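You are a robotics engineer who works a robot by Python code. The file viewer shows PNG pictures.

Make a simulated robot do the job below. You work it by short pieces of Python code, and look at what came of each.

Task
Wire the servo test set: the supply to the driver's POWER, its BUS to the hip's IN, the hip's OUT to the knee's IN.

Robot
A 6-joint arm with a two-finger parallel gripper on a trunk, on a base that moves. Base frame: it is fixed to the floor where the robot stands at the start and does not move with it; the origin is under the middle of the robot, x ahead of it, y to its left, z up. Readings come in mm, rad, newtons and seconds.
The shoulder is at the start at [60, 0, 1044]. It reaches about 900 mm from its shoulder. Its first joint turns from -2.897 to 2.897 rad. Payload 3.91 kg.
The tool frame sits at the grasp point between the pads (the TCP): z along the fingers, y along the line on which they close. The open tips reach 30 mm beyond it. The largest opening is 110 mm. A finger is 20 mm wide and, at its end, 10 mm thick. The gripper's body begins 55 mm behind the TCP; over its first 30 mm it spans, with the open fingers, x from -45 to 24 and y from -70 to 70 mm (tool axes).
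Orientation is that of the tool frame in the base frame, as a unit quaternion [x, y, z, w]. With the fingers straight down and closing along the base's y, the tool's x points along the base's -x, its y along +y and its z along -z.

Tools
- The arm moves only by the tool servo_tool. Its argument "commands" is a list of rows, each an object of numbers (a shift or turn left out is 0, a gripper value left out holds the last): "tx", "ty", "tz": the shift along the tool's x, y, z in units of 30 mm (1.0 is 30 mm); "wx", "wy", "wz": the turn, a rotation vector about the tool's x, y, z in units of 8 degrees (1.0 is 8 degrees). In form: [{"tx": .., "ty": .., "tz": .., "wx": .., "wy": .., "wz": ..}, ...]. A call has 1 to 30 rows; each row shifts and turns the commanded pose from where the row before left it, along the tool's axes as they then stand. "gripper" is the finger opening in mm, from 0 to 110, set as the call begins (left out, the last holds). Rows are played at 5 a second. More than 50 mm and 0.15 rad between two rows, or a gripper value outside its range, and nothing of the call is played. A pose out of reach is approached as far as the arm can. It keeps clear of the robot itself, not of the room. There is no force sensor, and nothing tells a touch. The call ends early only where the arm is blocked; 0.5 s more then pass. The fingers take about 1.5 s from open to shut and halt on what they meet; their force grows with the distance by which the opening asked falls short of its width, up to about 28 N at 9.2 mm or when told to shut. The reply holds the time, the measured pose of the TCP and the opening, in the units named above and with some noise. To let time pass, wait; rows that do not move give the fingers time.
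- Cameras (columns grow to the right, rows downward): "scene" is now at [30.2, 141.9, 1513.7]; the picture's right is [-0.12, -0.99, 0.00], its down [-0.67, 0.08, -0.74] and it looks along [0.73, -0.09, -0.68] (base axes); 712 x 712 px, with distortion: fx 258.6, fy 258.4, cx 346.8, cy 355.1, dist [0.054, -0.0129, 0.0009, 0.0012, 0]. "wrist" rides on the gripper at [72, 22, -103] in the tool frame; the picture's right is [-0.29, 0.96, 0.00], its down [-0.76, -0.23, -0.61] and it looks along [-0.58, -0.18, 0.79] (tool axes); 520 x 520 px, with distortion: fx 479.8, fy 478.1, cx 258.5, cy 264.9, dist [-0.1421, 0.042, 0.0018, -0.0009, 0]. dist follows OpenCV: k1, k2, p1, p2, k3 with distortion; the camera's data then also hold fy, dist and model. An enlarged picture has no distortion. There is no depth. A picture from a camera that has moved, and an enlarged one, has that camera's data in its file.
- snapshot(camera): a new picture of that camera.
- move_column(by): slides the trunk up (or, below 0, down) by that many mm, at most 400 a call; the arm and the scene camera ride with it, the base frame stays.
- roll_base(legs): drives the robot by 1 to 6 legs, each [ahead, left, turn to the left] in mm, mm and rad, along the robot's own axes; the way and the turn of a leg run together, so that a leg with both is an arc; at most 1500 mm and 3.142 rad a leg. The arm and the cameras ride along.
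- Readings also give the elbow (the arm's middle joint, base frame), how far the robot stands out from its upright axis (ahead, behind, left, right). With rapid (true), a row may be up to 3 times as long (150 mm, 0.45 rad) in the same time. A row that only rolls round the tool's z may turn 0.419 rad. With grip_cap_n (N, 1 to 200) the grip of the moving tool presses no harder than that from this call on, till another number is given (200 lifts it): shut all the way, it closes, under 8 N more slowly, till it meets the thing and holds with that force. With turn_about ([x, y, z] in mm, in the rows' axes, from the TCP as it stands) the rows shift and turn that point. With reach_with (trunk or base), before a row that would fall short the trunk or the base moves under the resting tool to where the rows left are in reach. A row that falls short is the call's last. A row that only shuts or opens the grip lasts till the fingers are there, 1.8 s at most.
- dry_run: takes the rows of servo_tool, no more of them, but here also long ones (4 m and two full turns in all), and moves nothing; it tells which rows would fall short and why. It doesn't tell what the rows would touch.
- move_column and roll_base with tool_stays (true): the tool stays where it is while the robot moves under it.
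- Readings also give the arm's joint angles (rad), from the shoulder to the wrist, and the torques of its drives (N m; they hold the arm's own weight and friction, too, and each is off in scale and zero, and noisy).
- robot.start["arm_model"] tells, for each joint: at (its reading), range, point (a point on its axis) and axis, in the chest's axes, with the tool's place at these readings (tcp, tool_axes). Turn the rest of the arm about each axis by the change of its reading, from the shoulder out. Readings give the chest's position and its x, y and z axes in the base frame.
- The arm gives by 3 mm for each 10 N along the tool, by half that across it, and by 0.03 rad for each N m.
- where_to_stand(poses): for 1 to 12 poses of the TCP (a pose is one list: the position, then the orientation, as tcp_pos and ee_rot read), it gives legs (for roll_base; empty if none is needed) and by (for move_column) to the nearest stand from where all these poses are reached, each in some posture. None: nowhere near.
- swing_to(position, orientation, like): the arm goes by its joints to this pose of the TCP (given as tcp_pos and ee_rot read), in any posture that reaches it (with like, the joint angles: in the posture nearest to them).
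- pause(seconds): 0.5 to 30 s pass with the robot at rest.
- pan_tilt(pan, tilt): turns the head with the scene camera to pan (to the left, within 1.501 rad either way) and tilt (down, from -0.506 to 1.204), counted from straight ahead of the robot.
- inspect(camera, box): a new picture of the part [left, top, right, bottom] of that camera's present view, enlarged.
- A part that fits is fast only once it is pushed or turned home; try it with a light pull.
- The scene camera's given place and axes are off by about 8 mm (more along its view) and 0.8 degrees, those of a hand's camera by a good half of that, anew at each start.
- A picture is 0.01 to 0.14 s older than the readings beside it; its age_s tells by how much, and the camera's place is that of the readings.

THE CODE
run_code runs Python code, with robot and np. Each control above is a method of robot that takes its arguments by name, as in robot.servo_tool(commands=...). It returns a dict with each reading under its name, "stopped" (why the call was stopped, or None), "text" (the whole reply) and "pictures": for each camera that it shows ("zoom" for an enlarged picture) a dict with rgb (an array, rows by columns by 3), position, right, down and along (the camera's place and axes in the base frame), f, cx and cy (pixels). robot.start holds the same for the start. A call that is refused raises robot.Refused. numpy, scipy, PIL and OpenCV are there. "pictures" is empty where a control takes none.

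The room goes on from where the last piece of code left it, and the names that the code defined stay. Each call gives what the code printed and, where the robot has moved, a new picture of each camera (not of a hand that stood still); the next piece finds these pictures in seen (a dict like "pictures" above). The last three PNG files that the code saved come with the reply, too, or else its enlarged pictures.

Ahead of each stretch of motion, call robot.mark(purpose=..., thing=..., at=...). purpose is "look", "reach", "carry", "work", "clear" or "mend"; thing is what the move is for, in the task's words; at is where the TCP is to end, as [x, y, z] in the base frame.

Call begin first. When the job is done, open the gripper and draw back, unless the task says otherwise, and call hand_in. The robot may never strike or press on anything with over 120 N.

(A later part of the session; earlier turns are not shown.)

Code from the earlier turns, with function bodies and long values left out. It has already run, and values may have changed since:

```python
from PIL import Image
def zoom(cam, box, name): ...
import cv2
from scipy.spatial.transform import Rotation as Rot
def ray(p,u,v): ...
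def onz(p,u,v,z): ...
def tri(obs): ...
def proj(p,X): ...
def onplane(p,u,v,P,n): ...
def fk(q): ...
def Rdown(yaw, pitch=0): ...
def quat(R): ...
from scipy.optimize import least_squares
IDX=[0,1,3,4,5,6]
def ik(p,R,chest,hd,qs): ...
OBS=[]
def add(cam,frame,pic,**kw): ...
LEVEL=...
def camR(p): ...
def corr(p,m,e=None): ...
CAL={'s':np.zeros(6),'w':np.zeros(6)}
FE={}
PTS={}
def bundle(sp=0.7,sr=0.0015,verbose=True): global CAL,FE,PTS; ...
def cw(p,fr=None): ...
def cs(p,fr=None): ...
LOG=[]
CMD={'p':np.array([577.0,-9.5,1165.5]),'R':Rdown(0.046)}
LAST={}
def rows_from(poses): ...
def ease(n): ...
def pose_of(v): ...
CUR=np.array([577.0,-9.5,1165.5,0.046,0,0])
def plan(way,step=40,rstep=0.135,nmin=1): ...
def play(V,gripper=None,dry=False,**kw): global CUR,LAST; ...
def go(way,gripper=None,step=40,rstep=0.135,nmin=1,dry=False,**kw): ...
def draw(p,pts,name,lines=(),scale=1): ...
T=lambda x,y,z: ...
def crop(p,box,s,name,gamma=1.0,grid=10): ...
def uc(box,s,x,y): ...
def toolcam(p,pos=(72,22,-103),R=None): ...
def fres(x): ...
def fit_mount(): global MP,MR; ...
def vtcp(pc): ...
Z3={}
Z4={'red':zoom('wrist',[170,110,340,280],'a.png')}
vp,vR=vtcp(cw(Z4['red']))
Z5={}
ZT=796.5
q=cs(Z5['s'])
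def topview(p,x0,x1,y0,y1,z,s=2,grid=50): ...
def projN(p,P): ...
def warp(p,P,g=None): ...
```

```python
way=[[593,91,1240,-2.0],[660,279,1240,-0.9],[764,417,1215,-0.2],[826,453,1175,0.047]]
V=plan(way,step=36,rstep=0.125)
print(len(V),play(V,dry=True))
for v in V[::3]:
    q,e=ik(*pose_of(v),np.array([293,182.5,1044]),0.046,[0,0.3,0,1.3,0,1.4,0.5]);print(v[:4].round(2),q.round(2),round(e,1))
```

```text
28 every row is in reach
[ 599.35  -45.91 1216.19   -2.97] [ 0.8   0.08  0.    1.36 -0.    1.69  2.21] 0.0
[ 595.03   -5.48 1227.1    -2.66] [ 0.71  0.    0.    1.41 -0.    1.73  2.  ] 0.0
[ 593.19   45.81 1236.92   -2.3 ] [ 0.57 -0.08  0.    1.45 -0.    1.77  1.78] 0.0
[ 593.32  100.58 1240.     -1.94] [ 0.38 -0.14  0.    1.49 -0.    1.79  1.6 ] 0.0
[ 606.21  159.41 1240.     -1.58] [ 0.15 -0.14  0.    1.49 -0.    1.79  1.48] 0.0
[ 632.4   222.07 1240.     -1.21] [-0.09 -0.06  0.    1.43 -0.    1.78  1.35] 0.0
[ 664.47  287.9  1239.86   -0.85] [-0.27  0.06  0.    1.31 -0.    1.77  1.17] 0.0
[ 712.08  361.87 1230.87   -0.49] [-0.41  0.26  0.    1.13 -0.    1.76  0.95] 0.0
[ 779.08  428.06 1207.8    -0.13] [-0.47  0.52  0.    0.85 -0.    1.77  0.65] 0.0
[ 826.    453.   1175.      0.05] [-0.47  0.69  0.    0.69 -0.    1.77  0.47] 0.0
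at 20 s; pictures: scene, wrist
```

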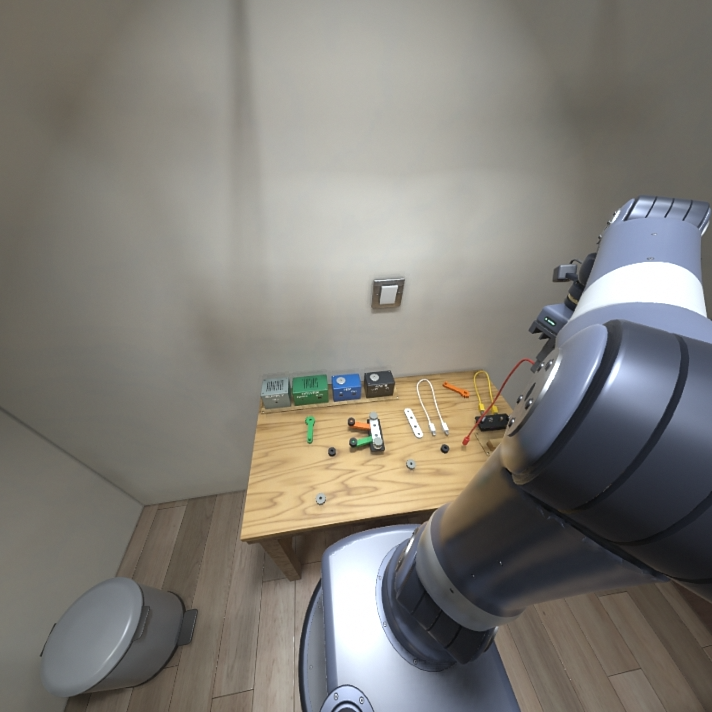

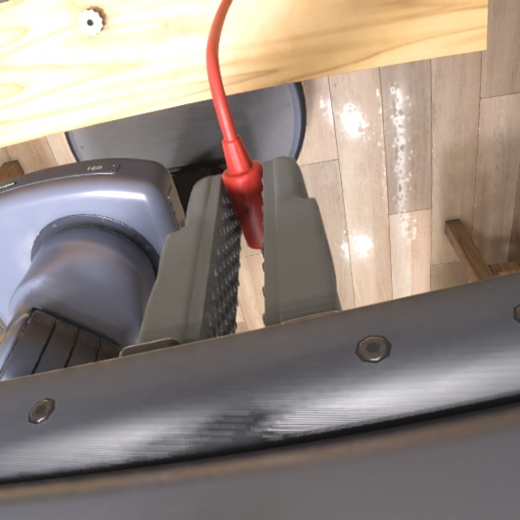

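```python
def shape(V,T=5.5):
    n=int(np.ceil(T));k=np.ones(n);k[0]=k[-1]=1-(n-T)/2;k/=k.sum()
    W=np.vstack([np.tile(CUR,(n-1,1)),V,np.tile(V[-1],(n-1,1))])
    return np.array([k@W[i:i+n] for i in range(len(W)-n+1)])
way=[[593,91,1240,-2.0],[660,279,1240,-0.9],[764,420,1220,-0.2],[815,455,1190,0.047]]
V=shape(plan(way,step=46,rstep=0.148));print(len(V))
r=play(V)
import time
def redmask(im):
    im=im.astype(int);return (im[...,0]>90)&(im[...,0]>2.0*im[...,1])&(im[...,0]>1.9*im[...,2])
Z6={};Z6['s']=zoom('scene',[220,330,380,490],'a.png')
```

```text
28
rows 28 t 26.7 stop None cmd [ 815.     455.    1190.       0.047    0.       0.   ] err [ 2.8 -1.3 -0.7] [ 0.002  0.002 -0.007] grip 11.7 chest 1043.5
at 27 s; pictures: scene, wrist, a.png
```

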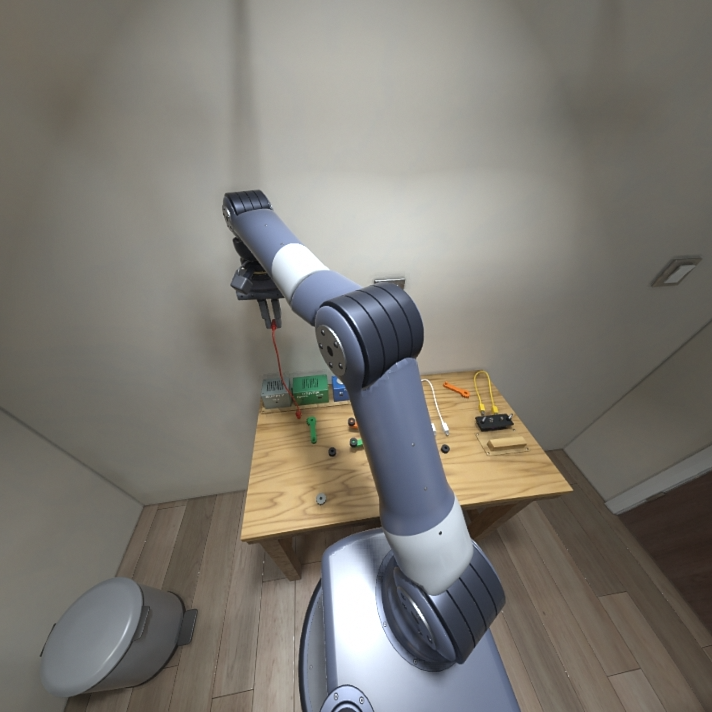

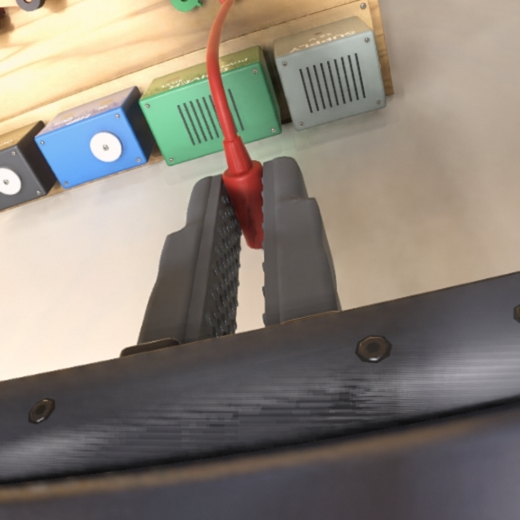

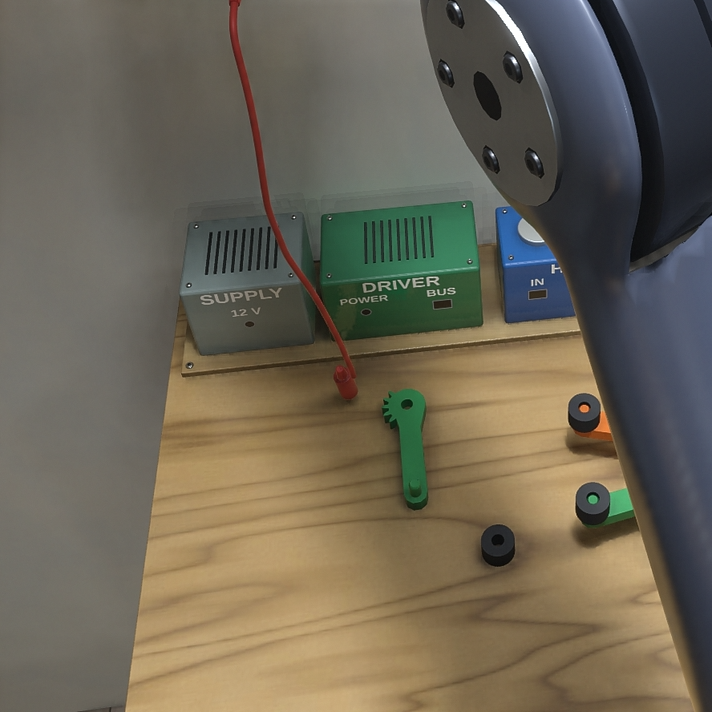

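```python
Z6['L']=zoom('scene',[240,365,420,545],'b.png')
Image.fromarray(topview(cs(Z6['L']),480,920,60,600,ZT+3,2)).save('a.png')
Z6['p']=zoom('scene',[275,390,325,440],'b.png')
Z6['w']=zoom('wrist',[130,0,400,180],'c.png')
```

```text
at 31 s; pictures: a.png, b.png, c.png
```

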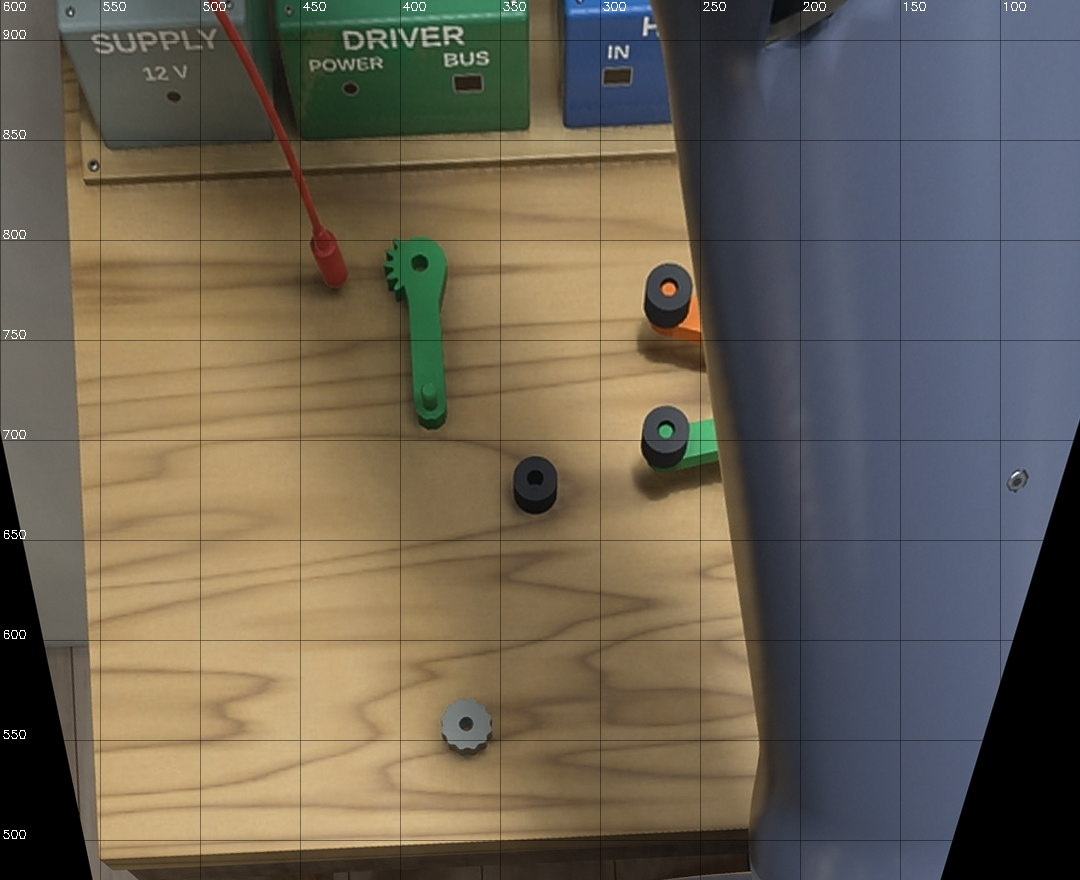

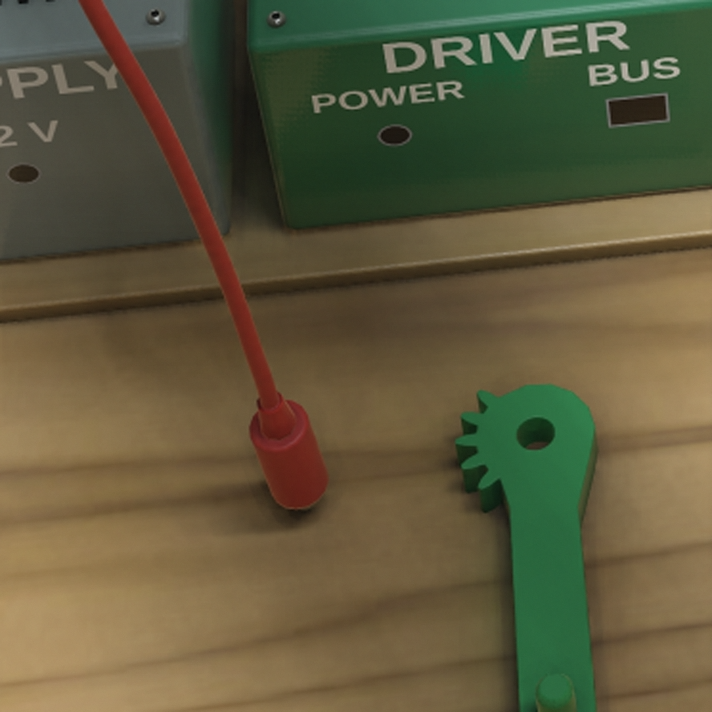

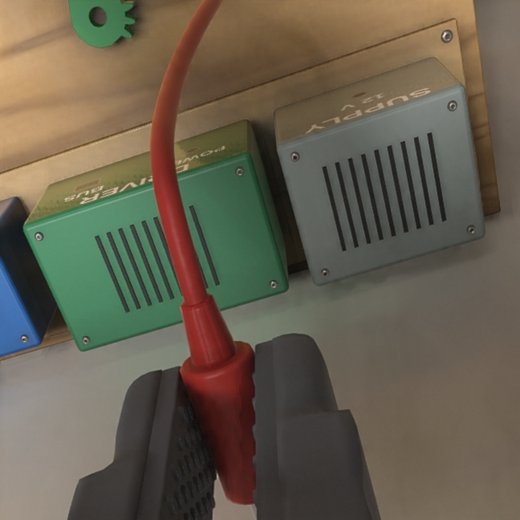

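```python
add('w','w6',Z6['w'],sFL=(452,105),sFR=(295,156),sBL=(471,230),sBR=(325,272),dFL=(240,172),dFR=(39,236),dBL=(274,284),dBR=(86,340),bFL=(447,36))
r=go([[735,474,1152,0.047],[692,482,1075,0.047],[690,484,1010,0.047]],step=30)
Z7={}
Z7['s']=zoom('scene',[240,365,360,485],'a.png')
```

```text
rows 11 t 34.0 stop None cmd [ 690.     484.    1010.       0.047    0.       0.   ] err [ 2.1 -0.1 -1.5] [0.002 0.    0.003] grip 11.7 chest 1043.5
at 34 s; pictures: scene, wrist, a.png
```

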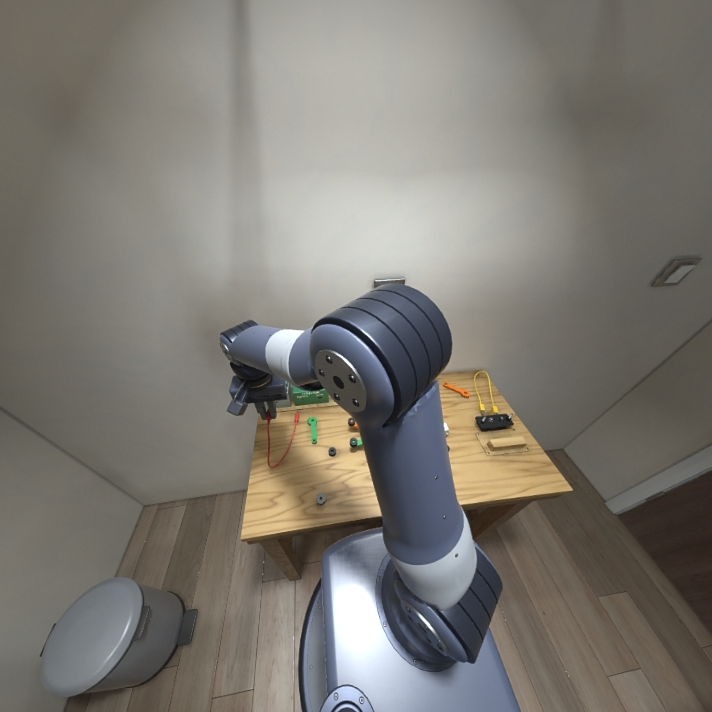

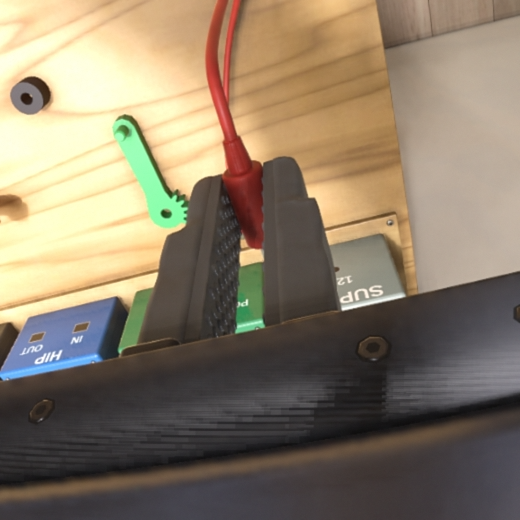

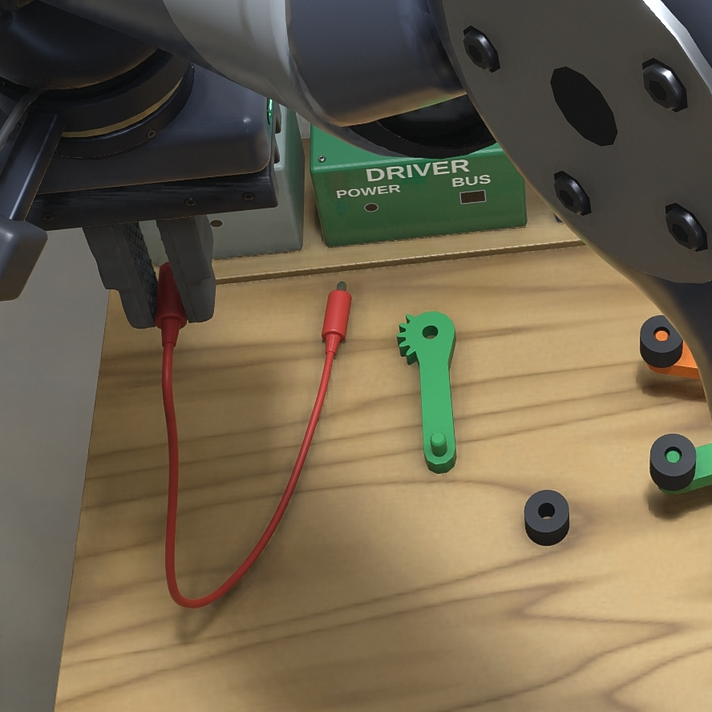

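```python
Z7['hip']=zoom('wrist',[0,280,130,410],'b.png')
Z7['sup']=zoom('wrist',[310,200,430,320],'c.png')
r=go([[735,478,935,0.047],[785,472,895,0.047]],step=30)
Z8={}
Z8['w']=zoom('wrist',[260,130,500,370],'a.png')
```

```text
rows 7 t 35.9 stop None cmd [785.    472.    895.      0.047   0.      0.   ] err [ 2.3 -1.5 -2.2] [0.002 0.002 0.003] grip 11.7 chest 1043.5
at 36 s; pictures: scene, wrist, b.png, c.png, a.png
```

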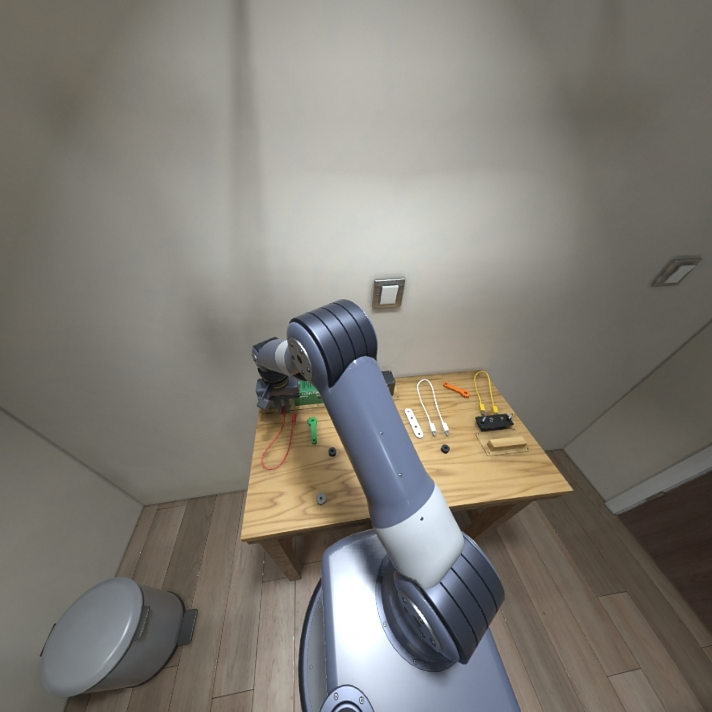

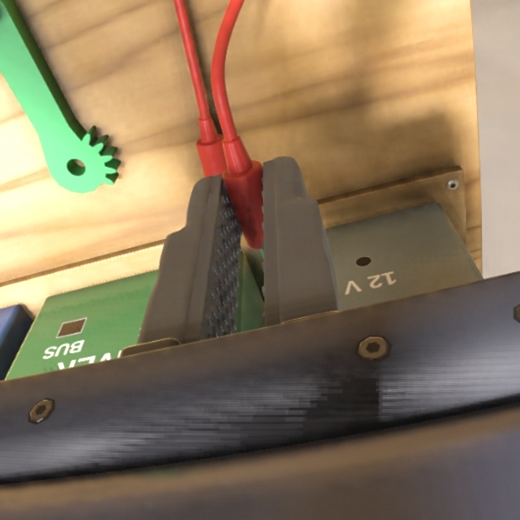

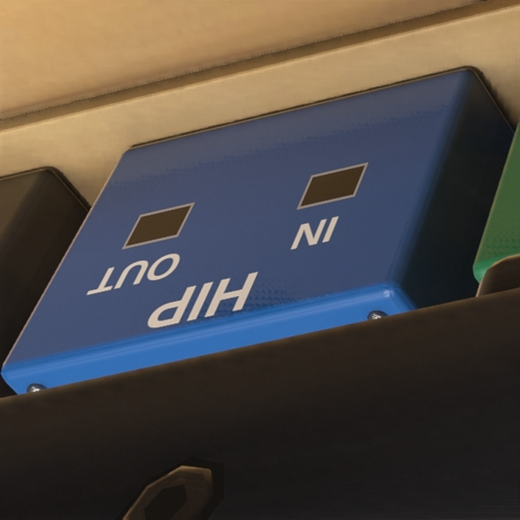

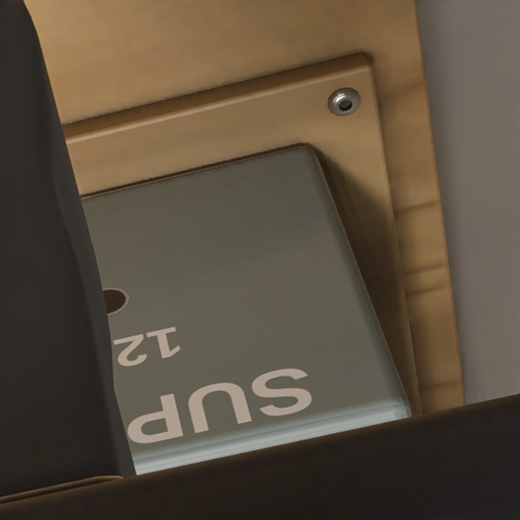

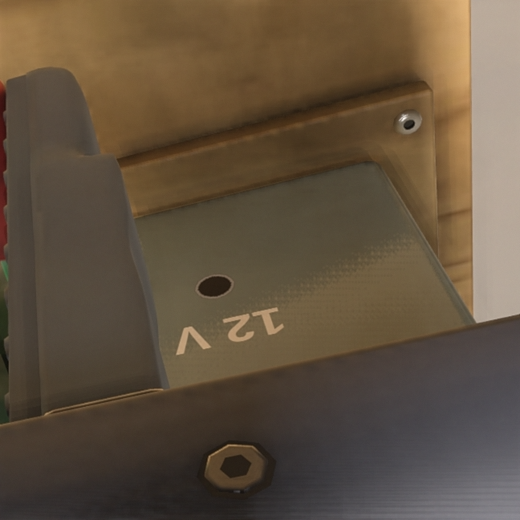

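```python
Z8['s']=zoom('wrist',[325,225,415,315],'a.png')
Z8['bus']=zoom('wrist',[25,290,115,380],'b.png')
Z8['scr']=zoom('wrist',[405,150,495,240],'c.png')
```

```text
at 36 s; pictures: a.png, b.png, c.png
```

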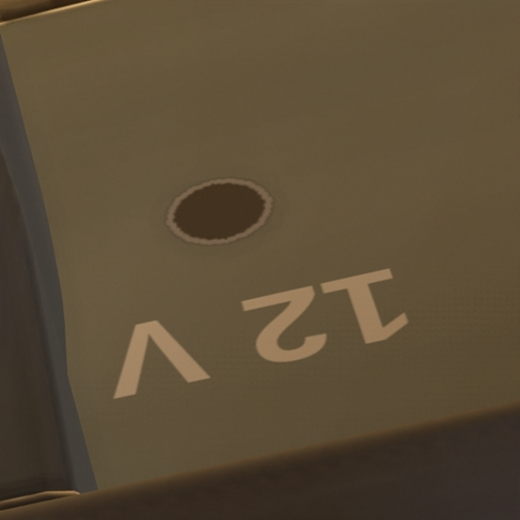

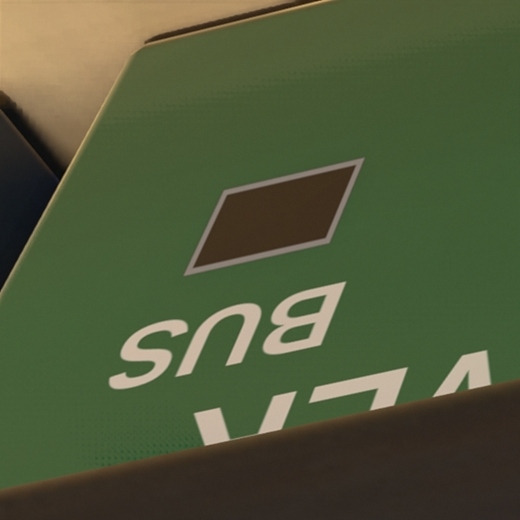

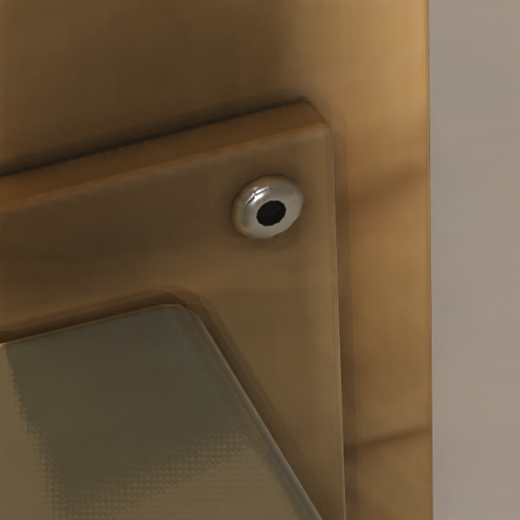

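```python
def quadc(a,b,c,d):
    a,b,c,d=[np.r_[p,1.] for p in (a,b,c,d)];x=np.cross(np.cross(a,c),np.cross(b,d));return tuple(x[:2]/x[2])
add('w','w7',Z7['hip'],hin=quadc((312,176),(367,163),(355,195),(297,209)),hout=quadc((140,216),(194,203),(177,236),(122,249)),hFL=(375,316),hFR=(35,389))
add('w','w7',Z7['sup'],bFL=(345,104),t1a=(175,327),t1b=(180,349))
add('w','w8',Z8['s'],sup=(219.5,211.5),t1a=(391,269),t1b=(408,318),tVa=(114,398),tVb=(209,378))
add('w','w8',Z8['bus'],bus=quadc((225,189),(364,158),(329,243),(184,276)))
add('w','w8',Z8['scr'],bFL=(271,213))
add('s','s6',Z6['p'],sup=(23,173),pow=(395,135),bus=quadc((607,98),(668,93),(667,122),(609,127)),sFR=(155,16),dFL=(276,19))
bundle(sp=1.0,sr=0.002);fit_mount()
for n in ['bFL','bFR','sup','pow','bus','hin','hout','kout','kin','t1a','t1b','sFL','sFR','sBL','sBR','dFL','dFR','hFL','hFR','kFL','kFR','rRs','pFL']: print(n,PTS[n].round(1))
d=PTS['bFL']-PTS['bFR'];print('board yaw',np.arctan2(-d[0],d[1]))
q=cw(Z8['s'],'w8');vp,vR=vtcp(q);print('vtcp',vp,CUR[:3],Rot.from_matrix(vR@CMD['R'].T).as_rotvec())
```

```text
rms px 0.3728079063480519
{'s': array([  0.8328,   1.332 , -11.5387,   0.0005,   0.0133,   0.0056]), 'w': array([ 1.7818,  0.2699,  1.6016, -0.0006, -0.0003, -0.0011])}
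sd [1.7576 2.9906 2.6735 0.003  0.0022 0.0021 0.7926 2.0088 2.7038 0.0028
 0.002  0.0019]
s0 [ 0.2248 -0.0096 -0.1523  0.0001 -0.0001 -0.0001]
s1 [-0.3464 -0.0032  0.1838  0.0003  0.     -0.0008]
s6 [-0.0279 -0.0194  0.0288 -0.0006  0.      0.0003]
w0 [ 0.1201  0.3303  0.4481  0.0007 -0.0017 -0.0002]
w1 [ 0.2412 -0.3567  0.1209 -0.001   0.0003  0.0006]
w2 [-0.5219  0.0903 -1.2817 -0.0001 -0.0001 -0.0003]
w3 [ 0.5232 -0.156   0.4678  0.0002  0.0001  0.0002]
w6 [-0.387   0.1416  0.063   0.0006  0.0003 -0.001 ]
w7 [-0.0035  0.2803 -0.2013 -0.0001  0.0001  0.0002]
w8 [ 0.1693 -0.2992  0.1433 -0.0003  0.0007  0.0006]
mount [  71.9473   23.7361 -105.7402    0.5687] [-0.2 -0.3 -0.1 -0.  -0.  -0.3  0.2  0.6]
bFL [836.4 552.2 801.8]
bFR [855.9  94.9 801.8]
sup [843.5 503.1 835.9]
pow [847.5 419.3 835.6]
bus [850.3 363.3 835.1]
hin [853.  292.7 835.6]
hout [854.9 248.6 835.5]
kout [856.3 179.  837.1]
kin [859.6 135.  835.5]
t1a [844.8 513.7 844.3]
t1b [845.1 513.7 849.6]
sFL [849.5 538.8 877. ]
sFR [852.7 468.1 877. ]
sBL [905.6 541.5 877. ]
sBR [908.4 470.5 877. ]
dFL [854.4 442.3 871.3]
dFR [858.5 341.4 871.3]
hFL [858.7 311.2 872.2]
hFR [862.5 230.6 872.2]
kFL [864.1 197.5 872.6]
kFR [867.4 116.7 872.6]
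rRs [593.7 -95.  802.5]
pFL [ 637.6 -116.4  799.7]
board yaw 0.04256275718902818
vtcp [788.7973 469.194  890.0454] [785. 472. 895.] [0.0001 0.0034 0.001 ]
at 36 s; pictures: none, as the robot has not moved
```

```python
import inspect as _i
FACE=['sup','pow','bus','hin','hout','kout','kin','t1a','t1b','tVa','tVb']
EXTRA=[]
def bundle(sp=0.8,sr=0.0015,verbose=True,last=4):
    global CAL,FE,PTS,FACEP
    names=sorted({o[0] for o in OBS});names=[n for n in names if len({o[2] for o in OBS if o[0]==n})>1]
    obs=[o for o in OBS if o[0] in names]
    frames=sorted({o[2] for o in obs},key=lambda f:(int(f[1:]),f))
    X0=[PTS[n] if n in PTS else tri([(corr(o[3],CAL[o[1]]),o[4],o[5]) for o in obs if o[0]==n])[0] for n in names]
    x0=np.r_[CAL['s'],CAL['w'],np.ravel([FE.get(f,np.zeros(6)) for f in frames]),np.ravel(X0),843.5,0.044]
    fi={f:i for i,f in enumerate(frames)};ni={n:i for i,n in enumerate(names)}
    D=[];R0=[];T0=[]
    for n,c,f,p,u,v in obs:
        R=camR(p);o,d=ray(p,u,v);d=R.T@d;D.append(d[:2]/d[2]);R0.append(R);T0.append(np.array(p['position']))
    D=np.array(D);R0=np.array(R0);T0=np.array(T0)
    ci=np.array([0 if o[1]=='s' else 1 for o in obs]);F=np.array([fi[o[2]] for o in obs]);N=np.array([ni[o[0]] for o in obs]);W=np.array([min(o[3]['f'],2200) for o in obs])
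    fa=[ni[k] for k in FACE if k in ni]
    def un(x): return x[:12].reshape(2,6),x[12:12+6*len(frames)].reshape(-1,6),x[12+6*len(frames):-2].reshape(-1,3)
    def res(x):
        M,E,X=un(x)
        T=T0+np.einsum('nij,nj->ni',R0,M[ci,:3])+E[F,:3]
        R=Rot.from_rotvec(E[:,3:]).as_matrix()[F]@R0@Rot.from_rotvec(M[:,3:]).as_matrix()[ci]
        Y=np.einsum('nji,nj->ni',R,X[N]-T)
        r=((Y[:,:2]/Y[:,2:]-D)*W[:,None]).ravel()
        lv=[]
        for g in LEVEL:
            g=[ni[k] for k in g if k in ni]
            if len(g)>1: lv+=list((X[g,2]-X[g,2].mean())/0.2)
        pl=(X[fa,0]-x[-2]-x[-1]*(503-X[fa,1]))/0.1
        return np.r_[r,M[0]/[5,5,8,.009,.009,.009],M[1]/[3,3,4,.005,.005,.005],(E/np.r_[[sp]*3,[sr]*3]).ravel(),lv,pl]
    s=least_squares(res,x0,x_scale='jac',loss='soft_l1',f_scale=2,max_nfev=40)
    M,E,X=un(s.x);CAL={'s':M[0],'w':M[1]};FE={f:E[fi[f]] for f in frames};PTS={n:X[ni[n]] for n in names};FACEP=s.x[-2:]
    rr=s.fun[:2*len(obs)].reshape(-1,2)
    if verbose:
        print('rms px',np.sqrt((rr**2).mean()).round(2),'face',FACEP,CAL['w'])
        for f in frames[-last:]: print(f,FE[f])
        for o,e in zip(obs,rr):
            if np.abs(e).max()>2.5: print('bad',o[0],o[2],e)
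    fit_mount()
bundle()
for n in FACE[:9]+['rRs','rRt','bFL']: print(n,PTS[n].round(1))
q=cw(Z3['red'],'w3');vp3,vR3=vtcp(q);za=PTS['rRs'][2]+0.3
for n,uv in dict(sr=(186,99),rear=(217,189),front=(287,398),tip=(307,461)).items(): print(n,vR3.T@(onz(q,*uv,za)-vp3))
vp,vR=vtcp(cw(Z8['s'],'w8'));print('vtcp-cmd',vp-CUR[:3])
```

```text
rms px 0.36 face [844.3016   0.0416] [ 1.8641  0.2308  1.3421 -0.0011 -0.0004 -0.001 ]
s6 [ 0.0185 -0.0245 -0.0146 -0.0003 -0.      0.0001]
w6 [-0.2687  0.1741  0.0077  0.0005  0.0003 -0.0005]
w7 [ 0.0269  0.1563 -0.2347  0.0003  0.0001  0.0002]
w8 [ 0.0984 -0.1599  0.2375 -0.0006  0.0002 -0.    ]
mount [  72.01     23.7692 -105.7033    0.5691] [-0.2 -0.3 -0.1 -0.  -0.  -0.3  0.2  0.6]
sup [844.3 503.3 835.2]
pow [847.8 419.4 835.5]
bus [850.1 363.4 835.5]
hin [853.1 292.7 835.8]
hout [854.9 248.7 835.8]
kout [857.8 178.9 835.9]
kin [859.6 135.  835.7]
t1a [843.9 513.6 845.8]
t1b [843.9 513.6 851.3]
rRs [593.7 -95.1 802.4]
rRt [550.8 -96.9 805.4]
bFL [836.5 552.3 802. ]
sr [20.8136 -0.6478 35.3046]
rear [10.4644 -0.6976 35.3275]
front [-17.171   -1.0551  35.3885]
tip [-26.6581  -1.3064  35.4092]
vtcp-cmd [ 3.6645 -2.6375 -4.6032]
at 36 s; pictures: none, as the robot has not moved
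```

```python
r=go([[797,498,872,0.042],[808.6,504.6,866.2,0.041]],step=18)
w=robot.snapshot(camera='wrist')['pictures']['wrist']
def zat(cam,p,X,half,name):
    u,v=proj(p,X);n=p['rgb'].shape[0];u=int(np.clip(u,half,n-half));v=int(np.clip(v,half,n-half))
    return zoom(cam,[u-half,v-half,u+half,v+half],name)
Z9={}
Z9['scr']=zat('wrist',cw(w),PTS['bFL'],45,'a.png')
Z9['pow']=zat('wrist',cw(w),PTS['pow'],45,'b.png')
Z9['gap']=zoom('wrist',[200,220,310,330],'c.png')
print(proj(cw(Z9['scr']),PTS['bFL']),proj(cw(Z9['pow']),PTS['pow']))
```

```text
rows 4 t 37.1 stop None cmd [808.6   504.6   866.2     0.041   0.      0.   ] err [ 2.3 -0.8 -0.8] [ 0.002  0.004 -0.003] grip 11.7 chest 1043.5
[255.8542 264.9998] [268.4173 260.612 ]
at 37 s; pictures: scene, wrist, a.png, b.png, c.png
```

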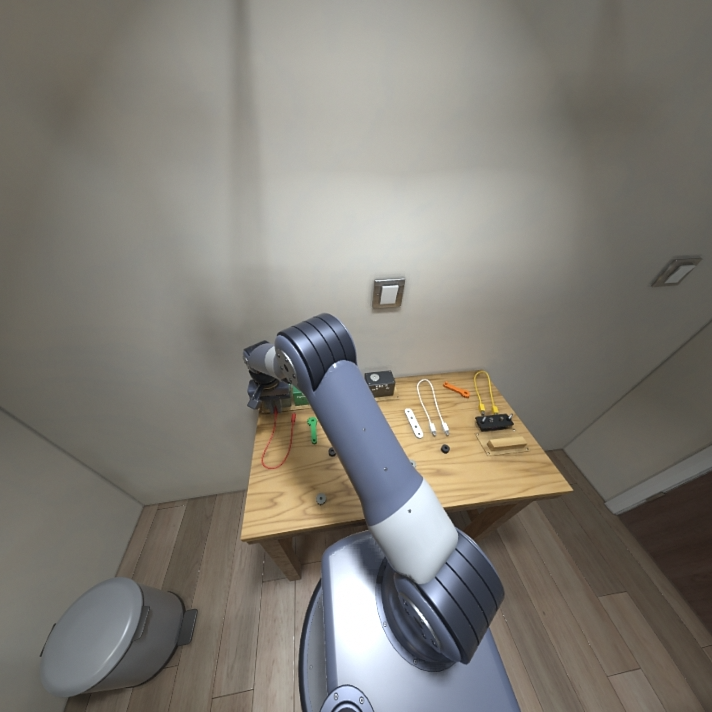

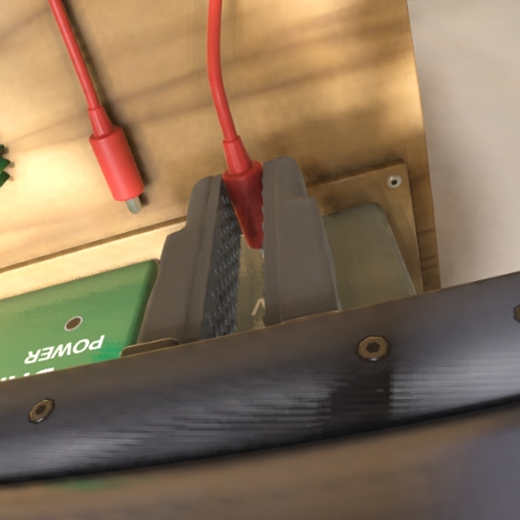

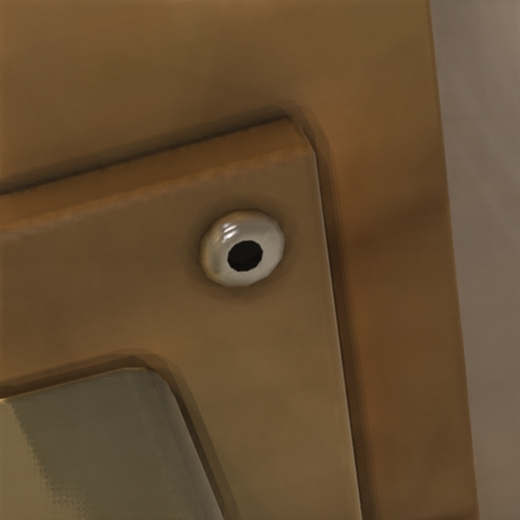

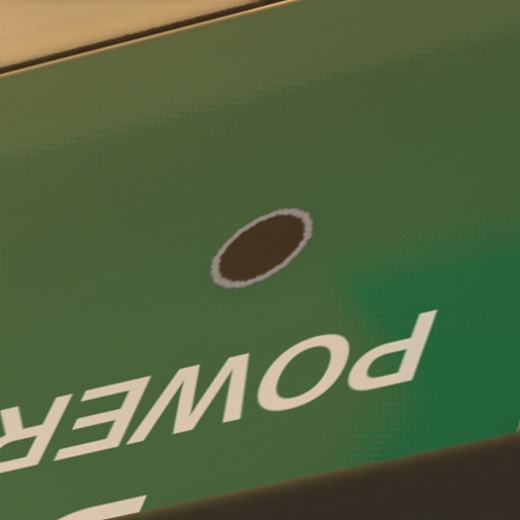

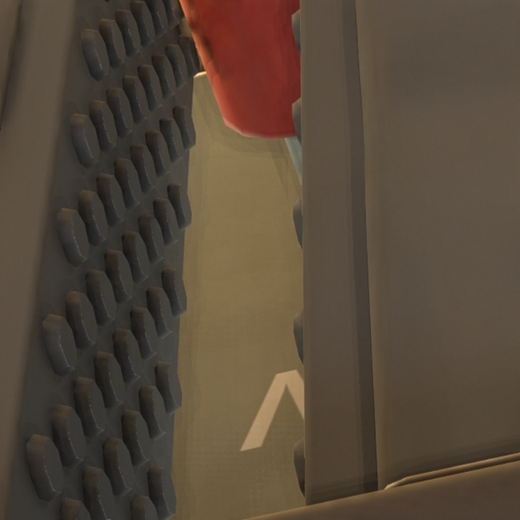

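```python
add('w','w9',Z9['scr'],bFL=(245,255.5));add('w','w9',Z9['pow'],pow=(262,248.5));add('w','w9',Z9['gap'],tVa=(240,451))
bundle()
vp,vR=vtcp(cw(Z9['scr'],'w9'));print('vtcp',vp,vp-CUR[:3],Rot.from_matrix(vR@Rdown(FACEP[1]).T).as_rotvec())
print('socket in tool',vR.T@(PTS['sup']-vp),PTS['sup'],PTS['pow'])
Z9['r2']=zoom('wrist',[60,90,200,230],'a.png')
```

```text
rms px 0.36 face [844.2241   0.0415] [ 2.0444  0.339   1.4782 -0.0006 -0.0008 -0.0012]
w6 [-0.2885  0.1346 -0.0887  0.0005  0.0004 -0.0005]
w7 [-0.0296  0.0663 -0.3906  0.0003  0.0002  0.0001]
w8 [-0.0575 -0.3022  0.0053 -0.0006  0.0004 -0.0001]
w9 [ 0.2652  0.3227  0.5133 -0.     -0.0002  0.0003]
mount [  71.9194   23.8167 -105.7326    0.5697] [-0.2 -0.3 -0.1 -0.  -0.  -0.3  0.2  0.6]
vtcp [812.408  501.5872 861.7959] [ 3.808  -3.0128 -4.4041] [ 0.0006  0.0028 -0.0024]
socket in tool [-31.9128   0.3862  26.9183] [844.2054 503.2387 834.7891] [847.7025 419.331  835.1049]
at 37 s; pictures: a.png
```

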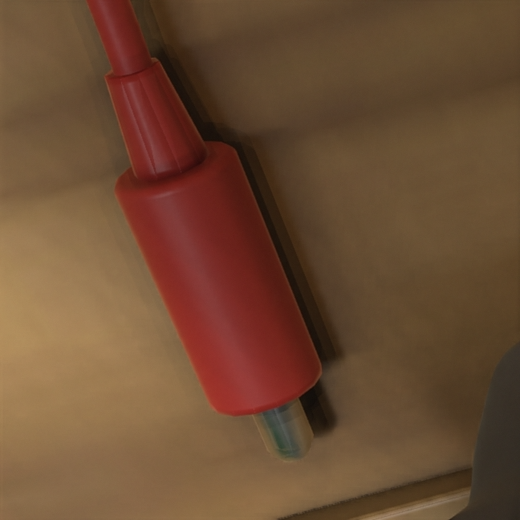

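```python
N=np.array([np.cos(0.0415),np.sin(0.0415),0]);Lf=np.array([-N[1],N[0],0]);UP=np.array([0,0,1.])
def rel(a=0,l=0,u=0,dyaw=0):
    v=CUR.copy();v[:3]+=a*N+l*Lf+u*UP;v[3]+=dyaw;return v
robot.mark(purpose='work',thing='red plug into the supply 12 V socket',at=[828,503,865])
print(LAST['joint torques'])
r=go([rel(3,0.3,-0.6,0.001),rel(10.5,0.3,-0.6,0.001)],step=3.5)
print(r['joint torques'])
def check9(prefix=''):
    w=robot.snapshot(camera='wrist')['pictures']['wrist'];Z={}
    Z['scr']=zat('wrist',cw(w),PTS['bFL'],45,'a.png')
    Z['pow']=zat('wrist',cw(w),PTS['pow'],45,'b.png')
    Z['p']=zoom('wrist',[170,110,340,280],'c.png')
    return Z
Z10=check9()
```

```text
[-0.15, -20.99, 0.47, -6.97, 0.08, 0.09, 0.07]
rows 5 t 38.2 stop None cmd [819.079 505.335 865.6     0.042   0.      0.   ] err [ 0.2 -0.2 -0.2] [-0.002  0.002 -0.004] grip 11.7 chest 1043.6
[-0.25, -20.71, 0.17, -7.39, 0.12, -0.77, 0.06]
at 38 s; pictures: scene, wrist, a.png, b.png, c.png
```

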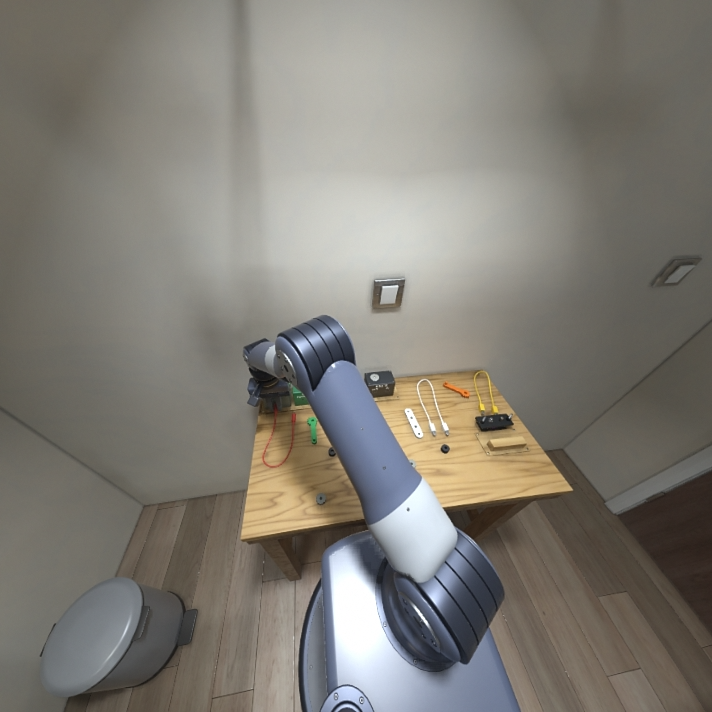

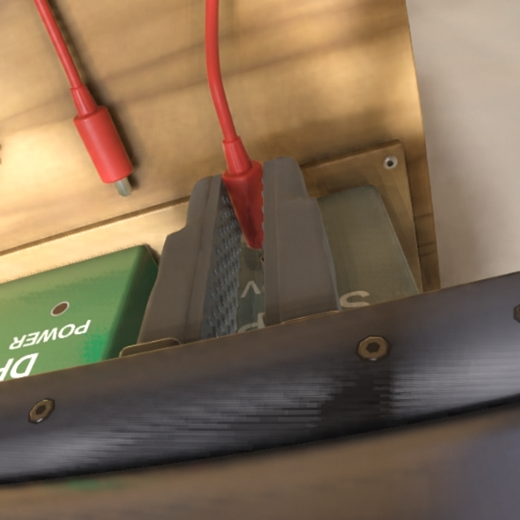

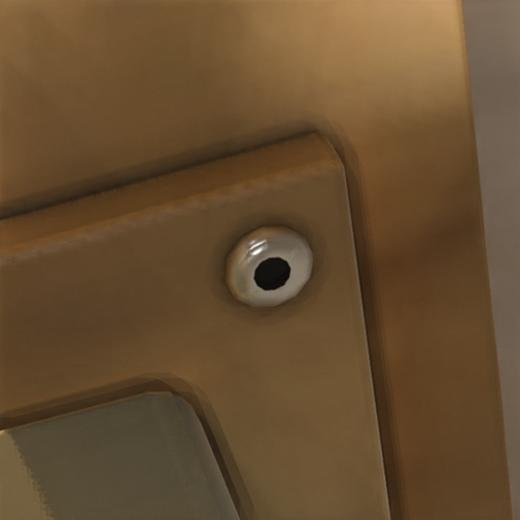

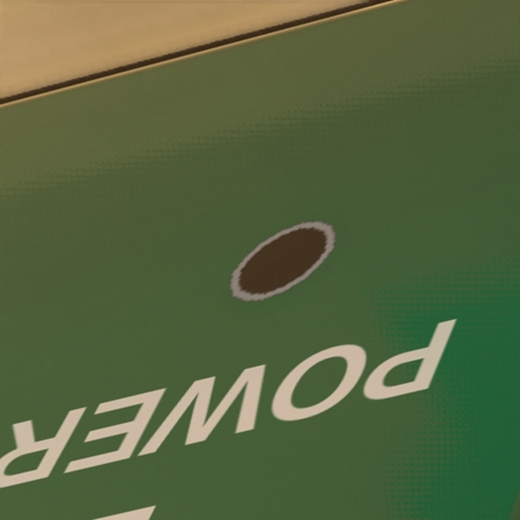

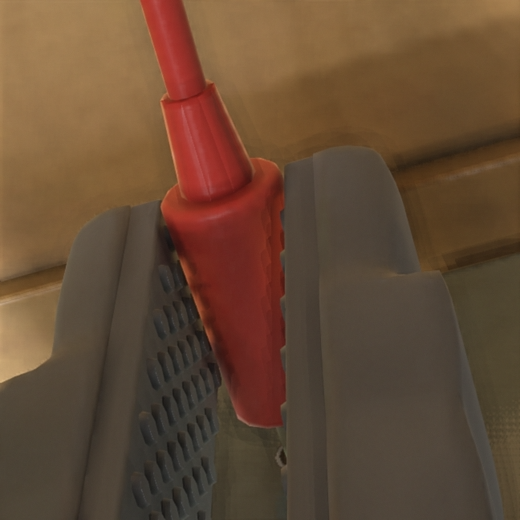

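```python
def pnp(obs,sp=0.8,sr=0.0015):
    # obs: list of (pic, name or point, u, v) of one frame; gives the frame's pose error
    def f(e):
        rr=[]
        for p,n,u,v in obs:
            X=PTS[n] if isinstance(n,str) else n
            rr+=list((proj(corr(p,CAL['w'],e),X)-[u,v])*min(1,2200/p['f']))
        return np.r_[rr,e/np.r_[[sp]*3,[sr]*3]]
    s=least_squares(f,np.zeros(6),x_scale=[1,1,1,.002,.002,.002])
    return vtcp(corr(obs[0][0],CAL['w'],s.x)),s.x,s.fun[:-6]
def report(obs,sock):
    (vp,vR),e,rs=pnp(obs)
    print('e',e,'res',rs.round(1));print('vtcp-cmd',(vp-CUR[:3]).round(2),'rot',Rot.from_matrix(vR@Rdown(FACEP[1]).T).as_rotvec(),'socket in tool',(vR.T@(PTS[sock]-vp)).round(2))
    return vp,vR
report([(Z10['scr'],'bFL',272,273.5),(Z10['pow'],'pow',283,261)],'sup');
```

```text
e [-0.6314 -0.6756  0.0823 -0.0004  0.0003 -0.0003] res [-0.  -0.  -0.1  0. ]
vtcp-cmd [ 2.28 -2.53 -4.41] rot [-0.0034  0.0048 -0.0045] socket in tool [-22.98  -0.33  26.29]
at 38 s; pictures: none, as the robot has not moved
```

```python
r=go([rel(6)],step=3)
print(r['joint torques'])
Z11=check9()
```

```text
rows 3 t 39.0 stop None cmd [825.073 505.584 865.6     0.042   0.      0.   ] err [-2.2 -1.7 -0.8] [-0.002  0.008 -0.002] grip 11.7 chest 1044.4
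[1.24, -21.3, 0.25, -9.76, -0.46, -1.98, 0.01]
at 39 s; pictures: scene, wrist, a.png, b.png, c.png
```

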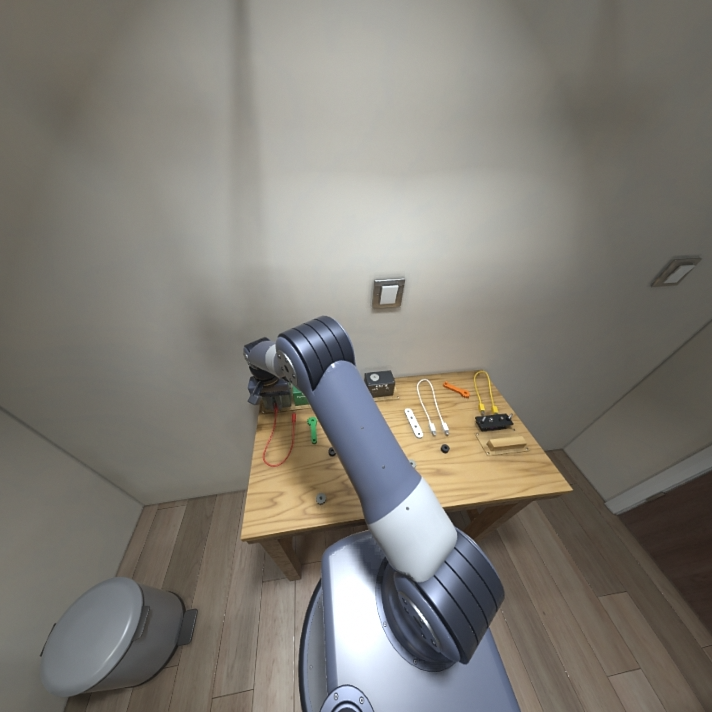

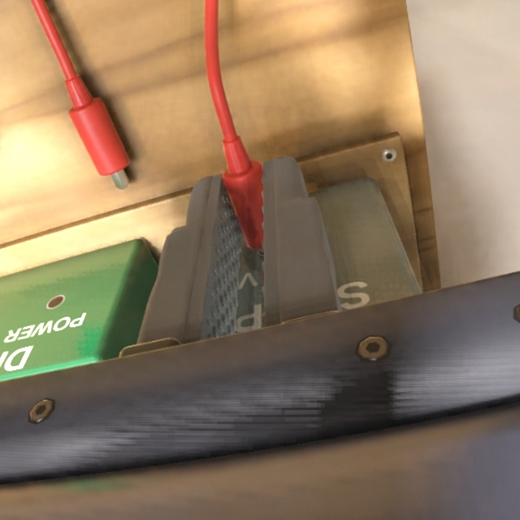

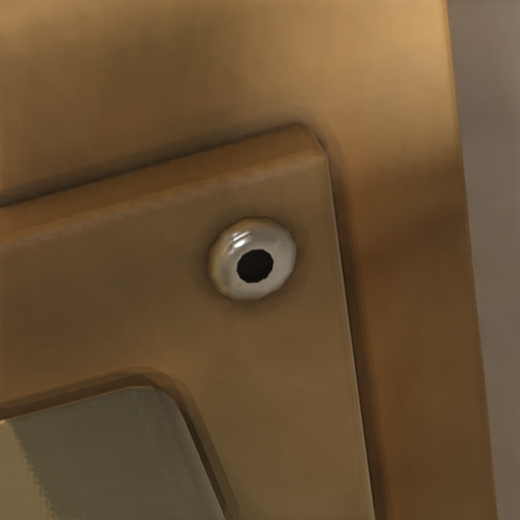

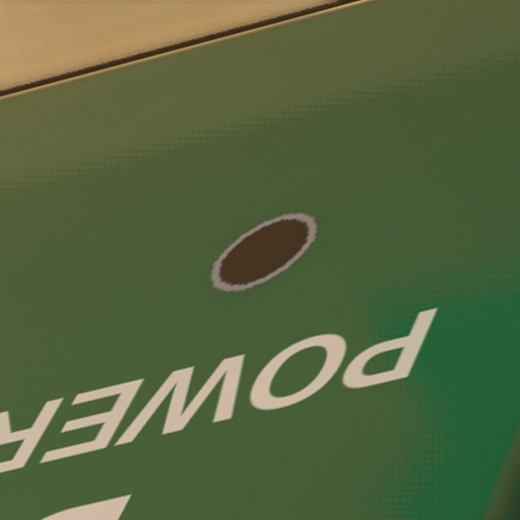

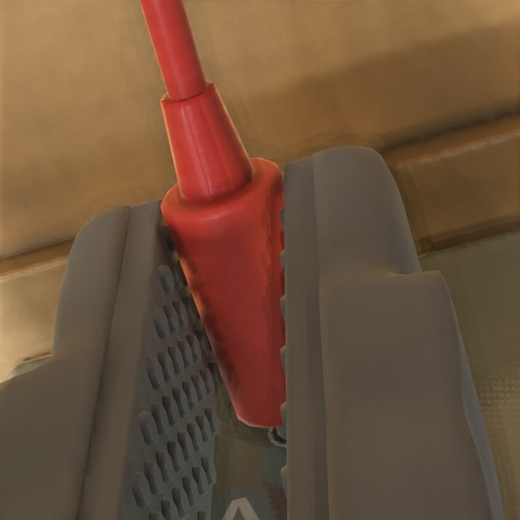

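```python
report([(Z11['scr'],'bFL',255,265.5),(Z11['pow'],'pow',264,252.5)],'sup');
def force(r,r0):
    q=np.array(r['joint angles']);t0,R0_,_=fk(q);J=[]
    C=np.array(r['chest axes']).T
    for i in IDX:
        dq=q.copy();dq[i]+=1e-5;t,R,_=fk(dq);J.append(C@((t+R[:,2]*26)-(t0+R0_[:,2]*26))/1e-5/1000)
    J=np.array(J);dt=(np.array(r['joint torques'])-np.array(r0['joint torques']))[IDX]
    w=1/np.array([0.6,0.9,0.6,0.15,0.12,0.1])
    F=np.linalg.lstsq(J*w[:,None],dt*w,rcond=None)[0]
    return np.array([F@N,F@Lf,F[2]]).round(1)
print(force(LOG[-2][1],LOG[-3][1]),force(LOG[-1][1],LOG[-3][1]))
```

```text
e [ 0.3429  0.0583  0.052  -0.0002 -0.0001  0.0004] res [-0.  -0.1  0.1  0.1]
vtcp-cmd [-0.26 -2.73 -4.19] rot [-0.0038  0.0098 -0.0038] socket in tool [-19.65  -0.25  26.43]
[ 3.   2.1 -2.6] [ 8.9  2.4 -3. ]
at 39 s; pictures: none, as the robot has not moved
```

```python
F0=LOG[-3][1]
r=go([rel(6,-0.2,0.2)],step=3)
print(force(r,F0))
Z12=check9()
```

```text
rows 3 t 39.7 stop None cmd [831.076 505.633 865.8     0.042   0.      0.   ] err [-3.7  0.1 -1.2] [-0.004  0.016 -0.004] grip 11.7 chest 1044.4
[12.7  2.1 -3.1]
at 40 s; pictures: scene, wrist, a.png, b.png, c.png
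```

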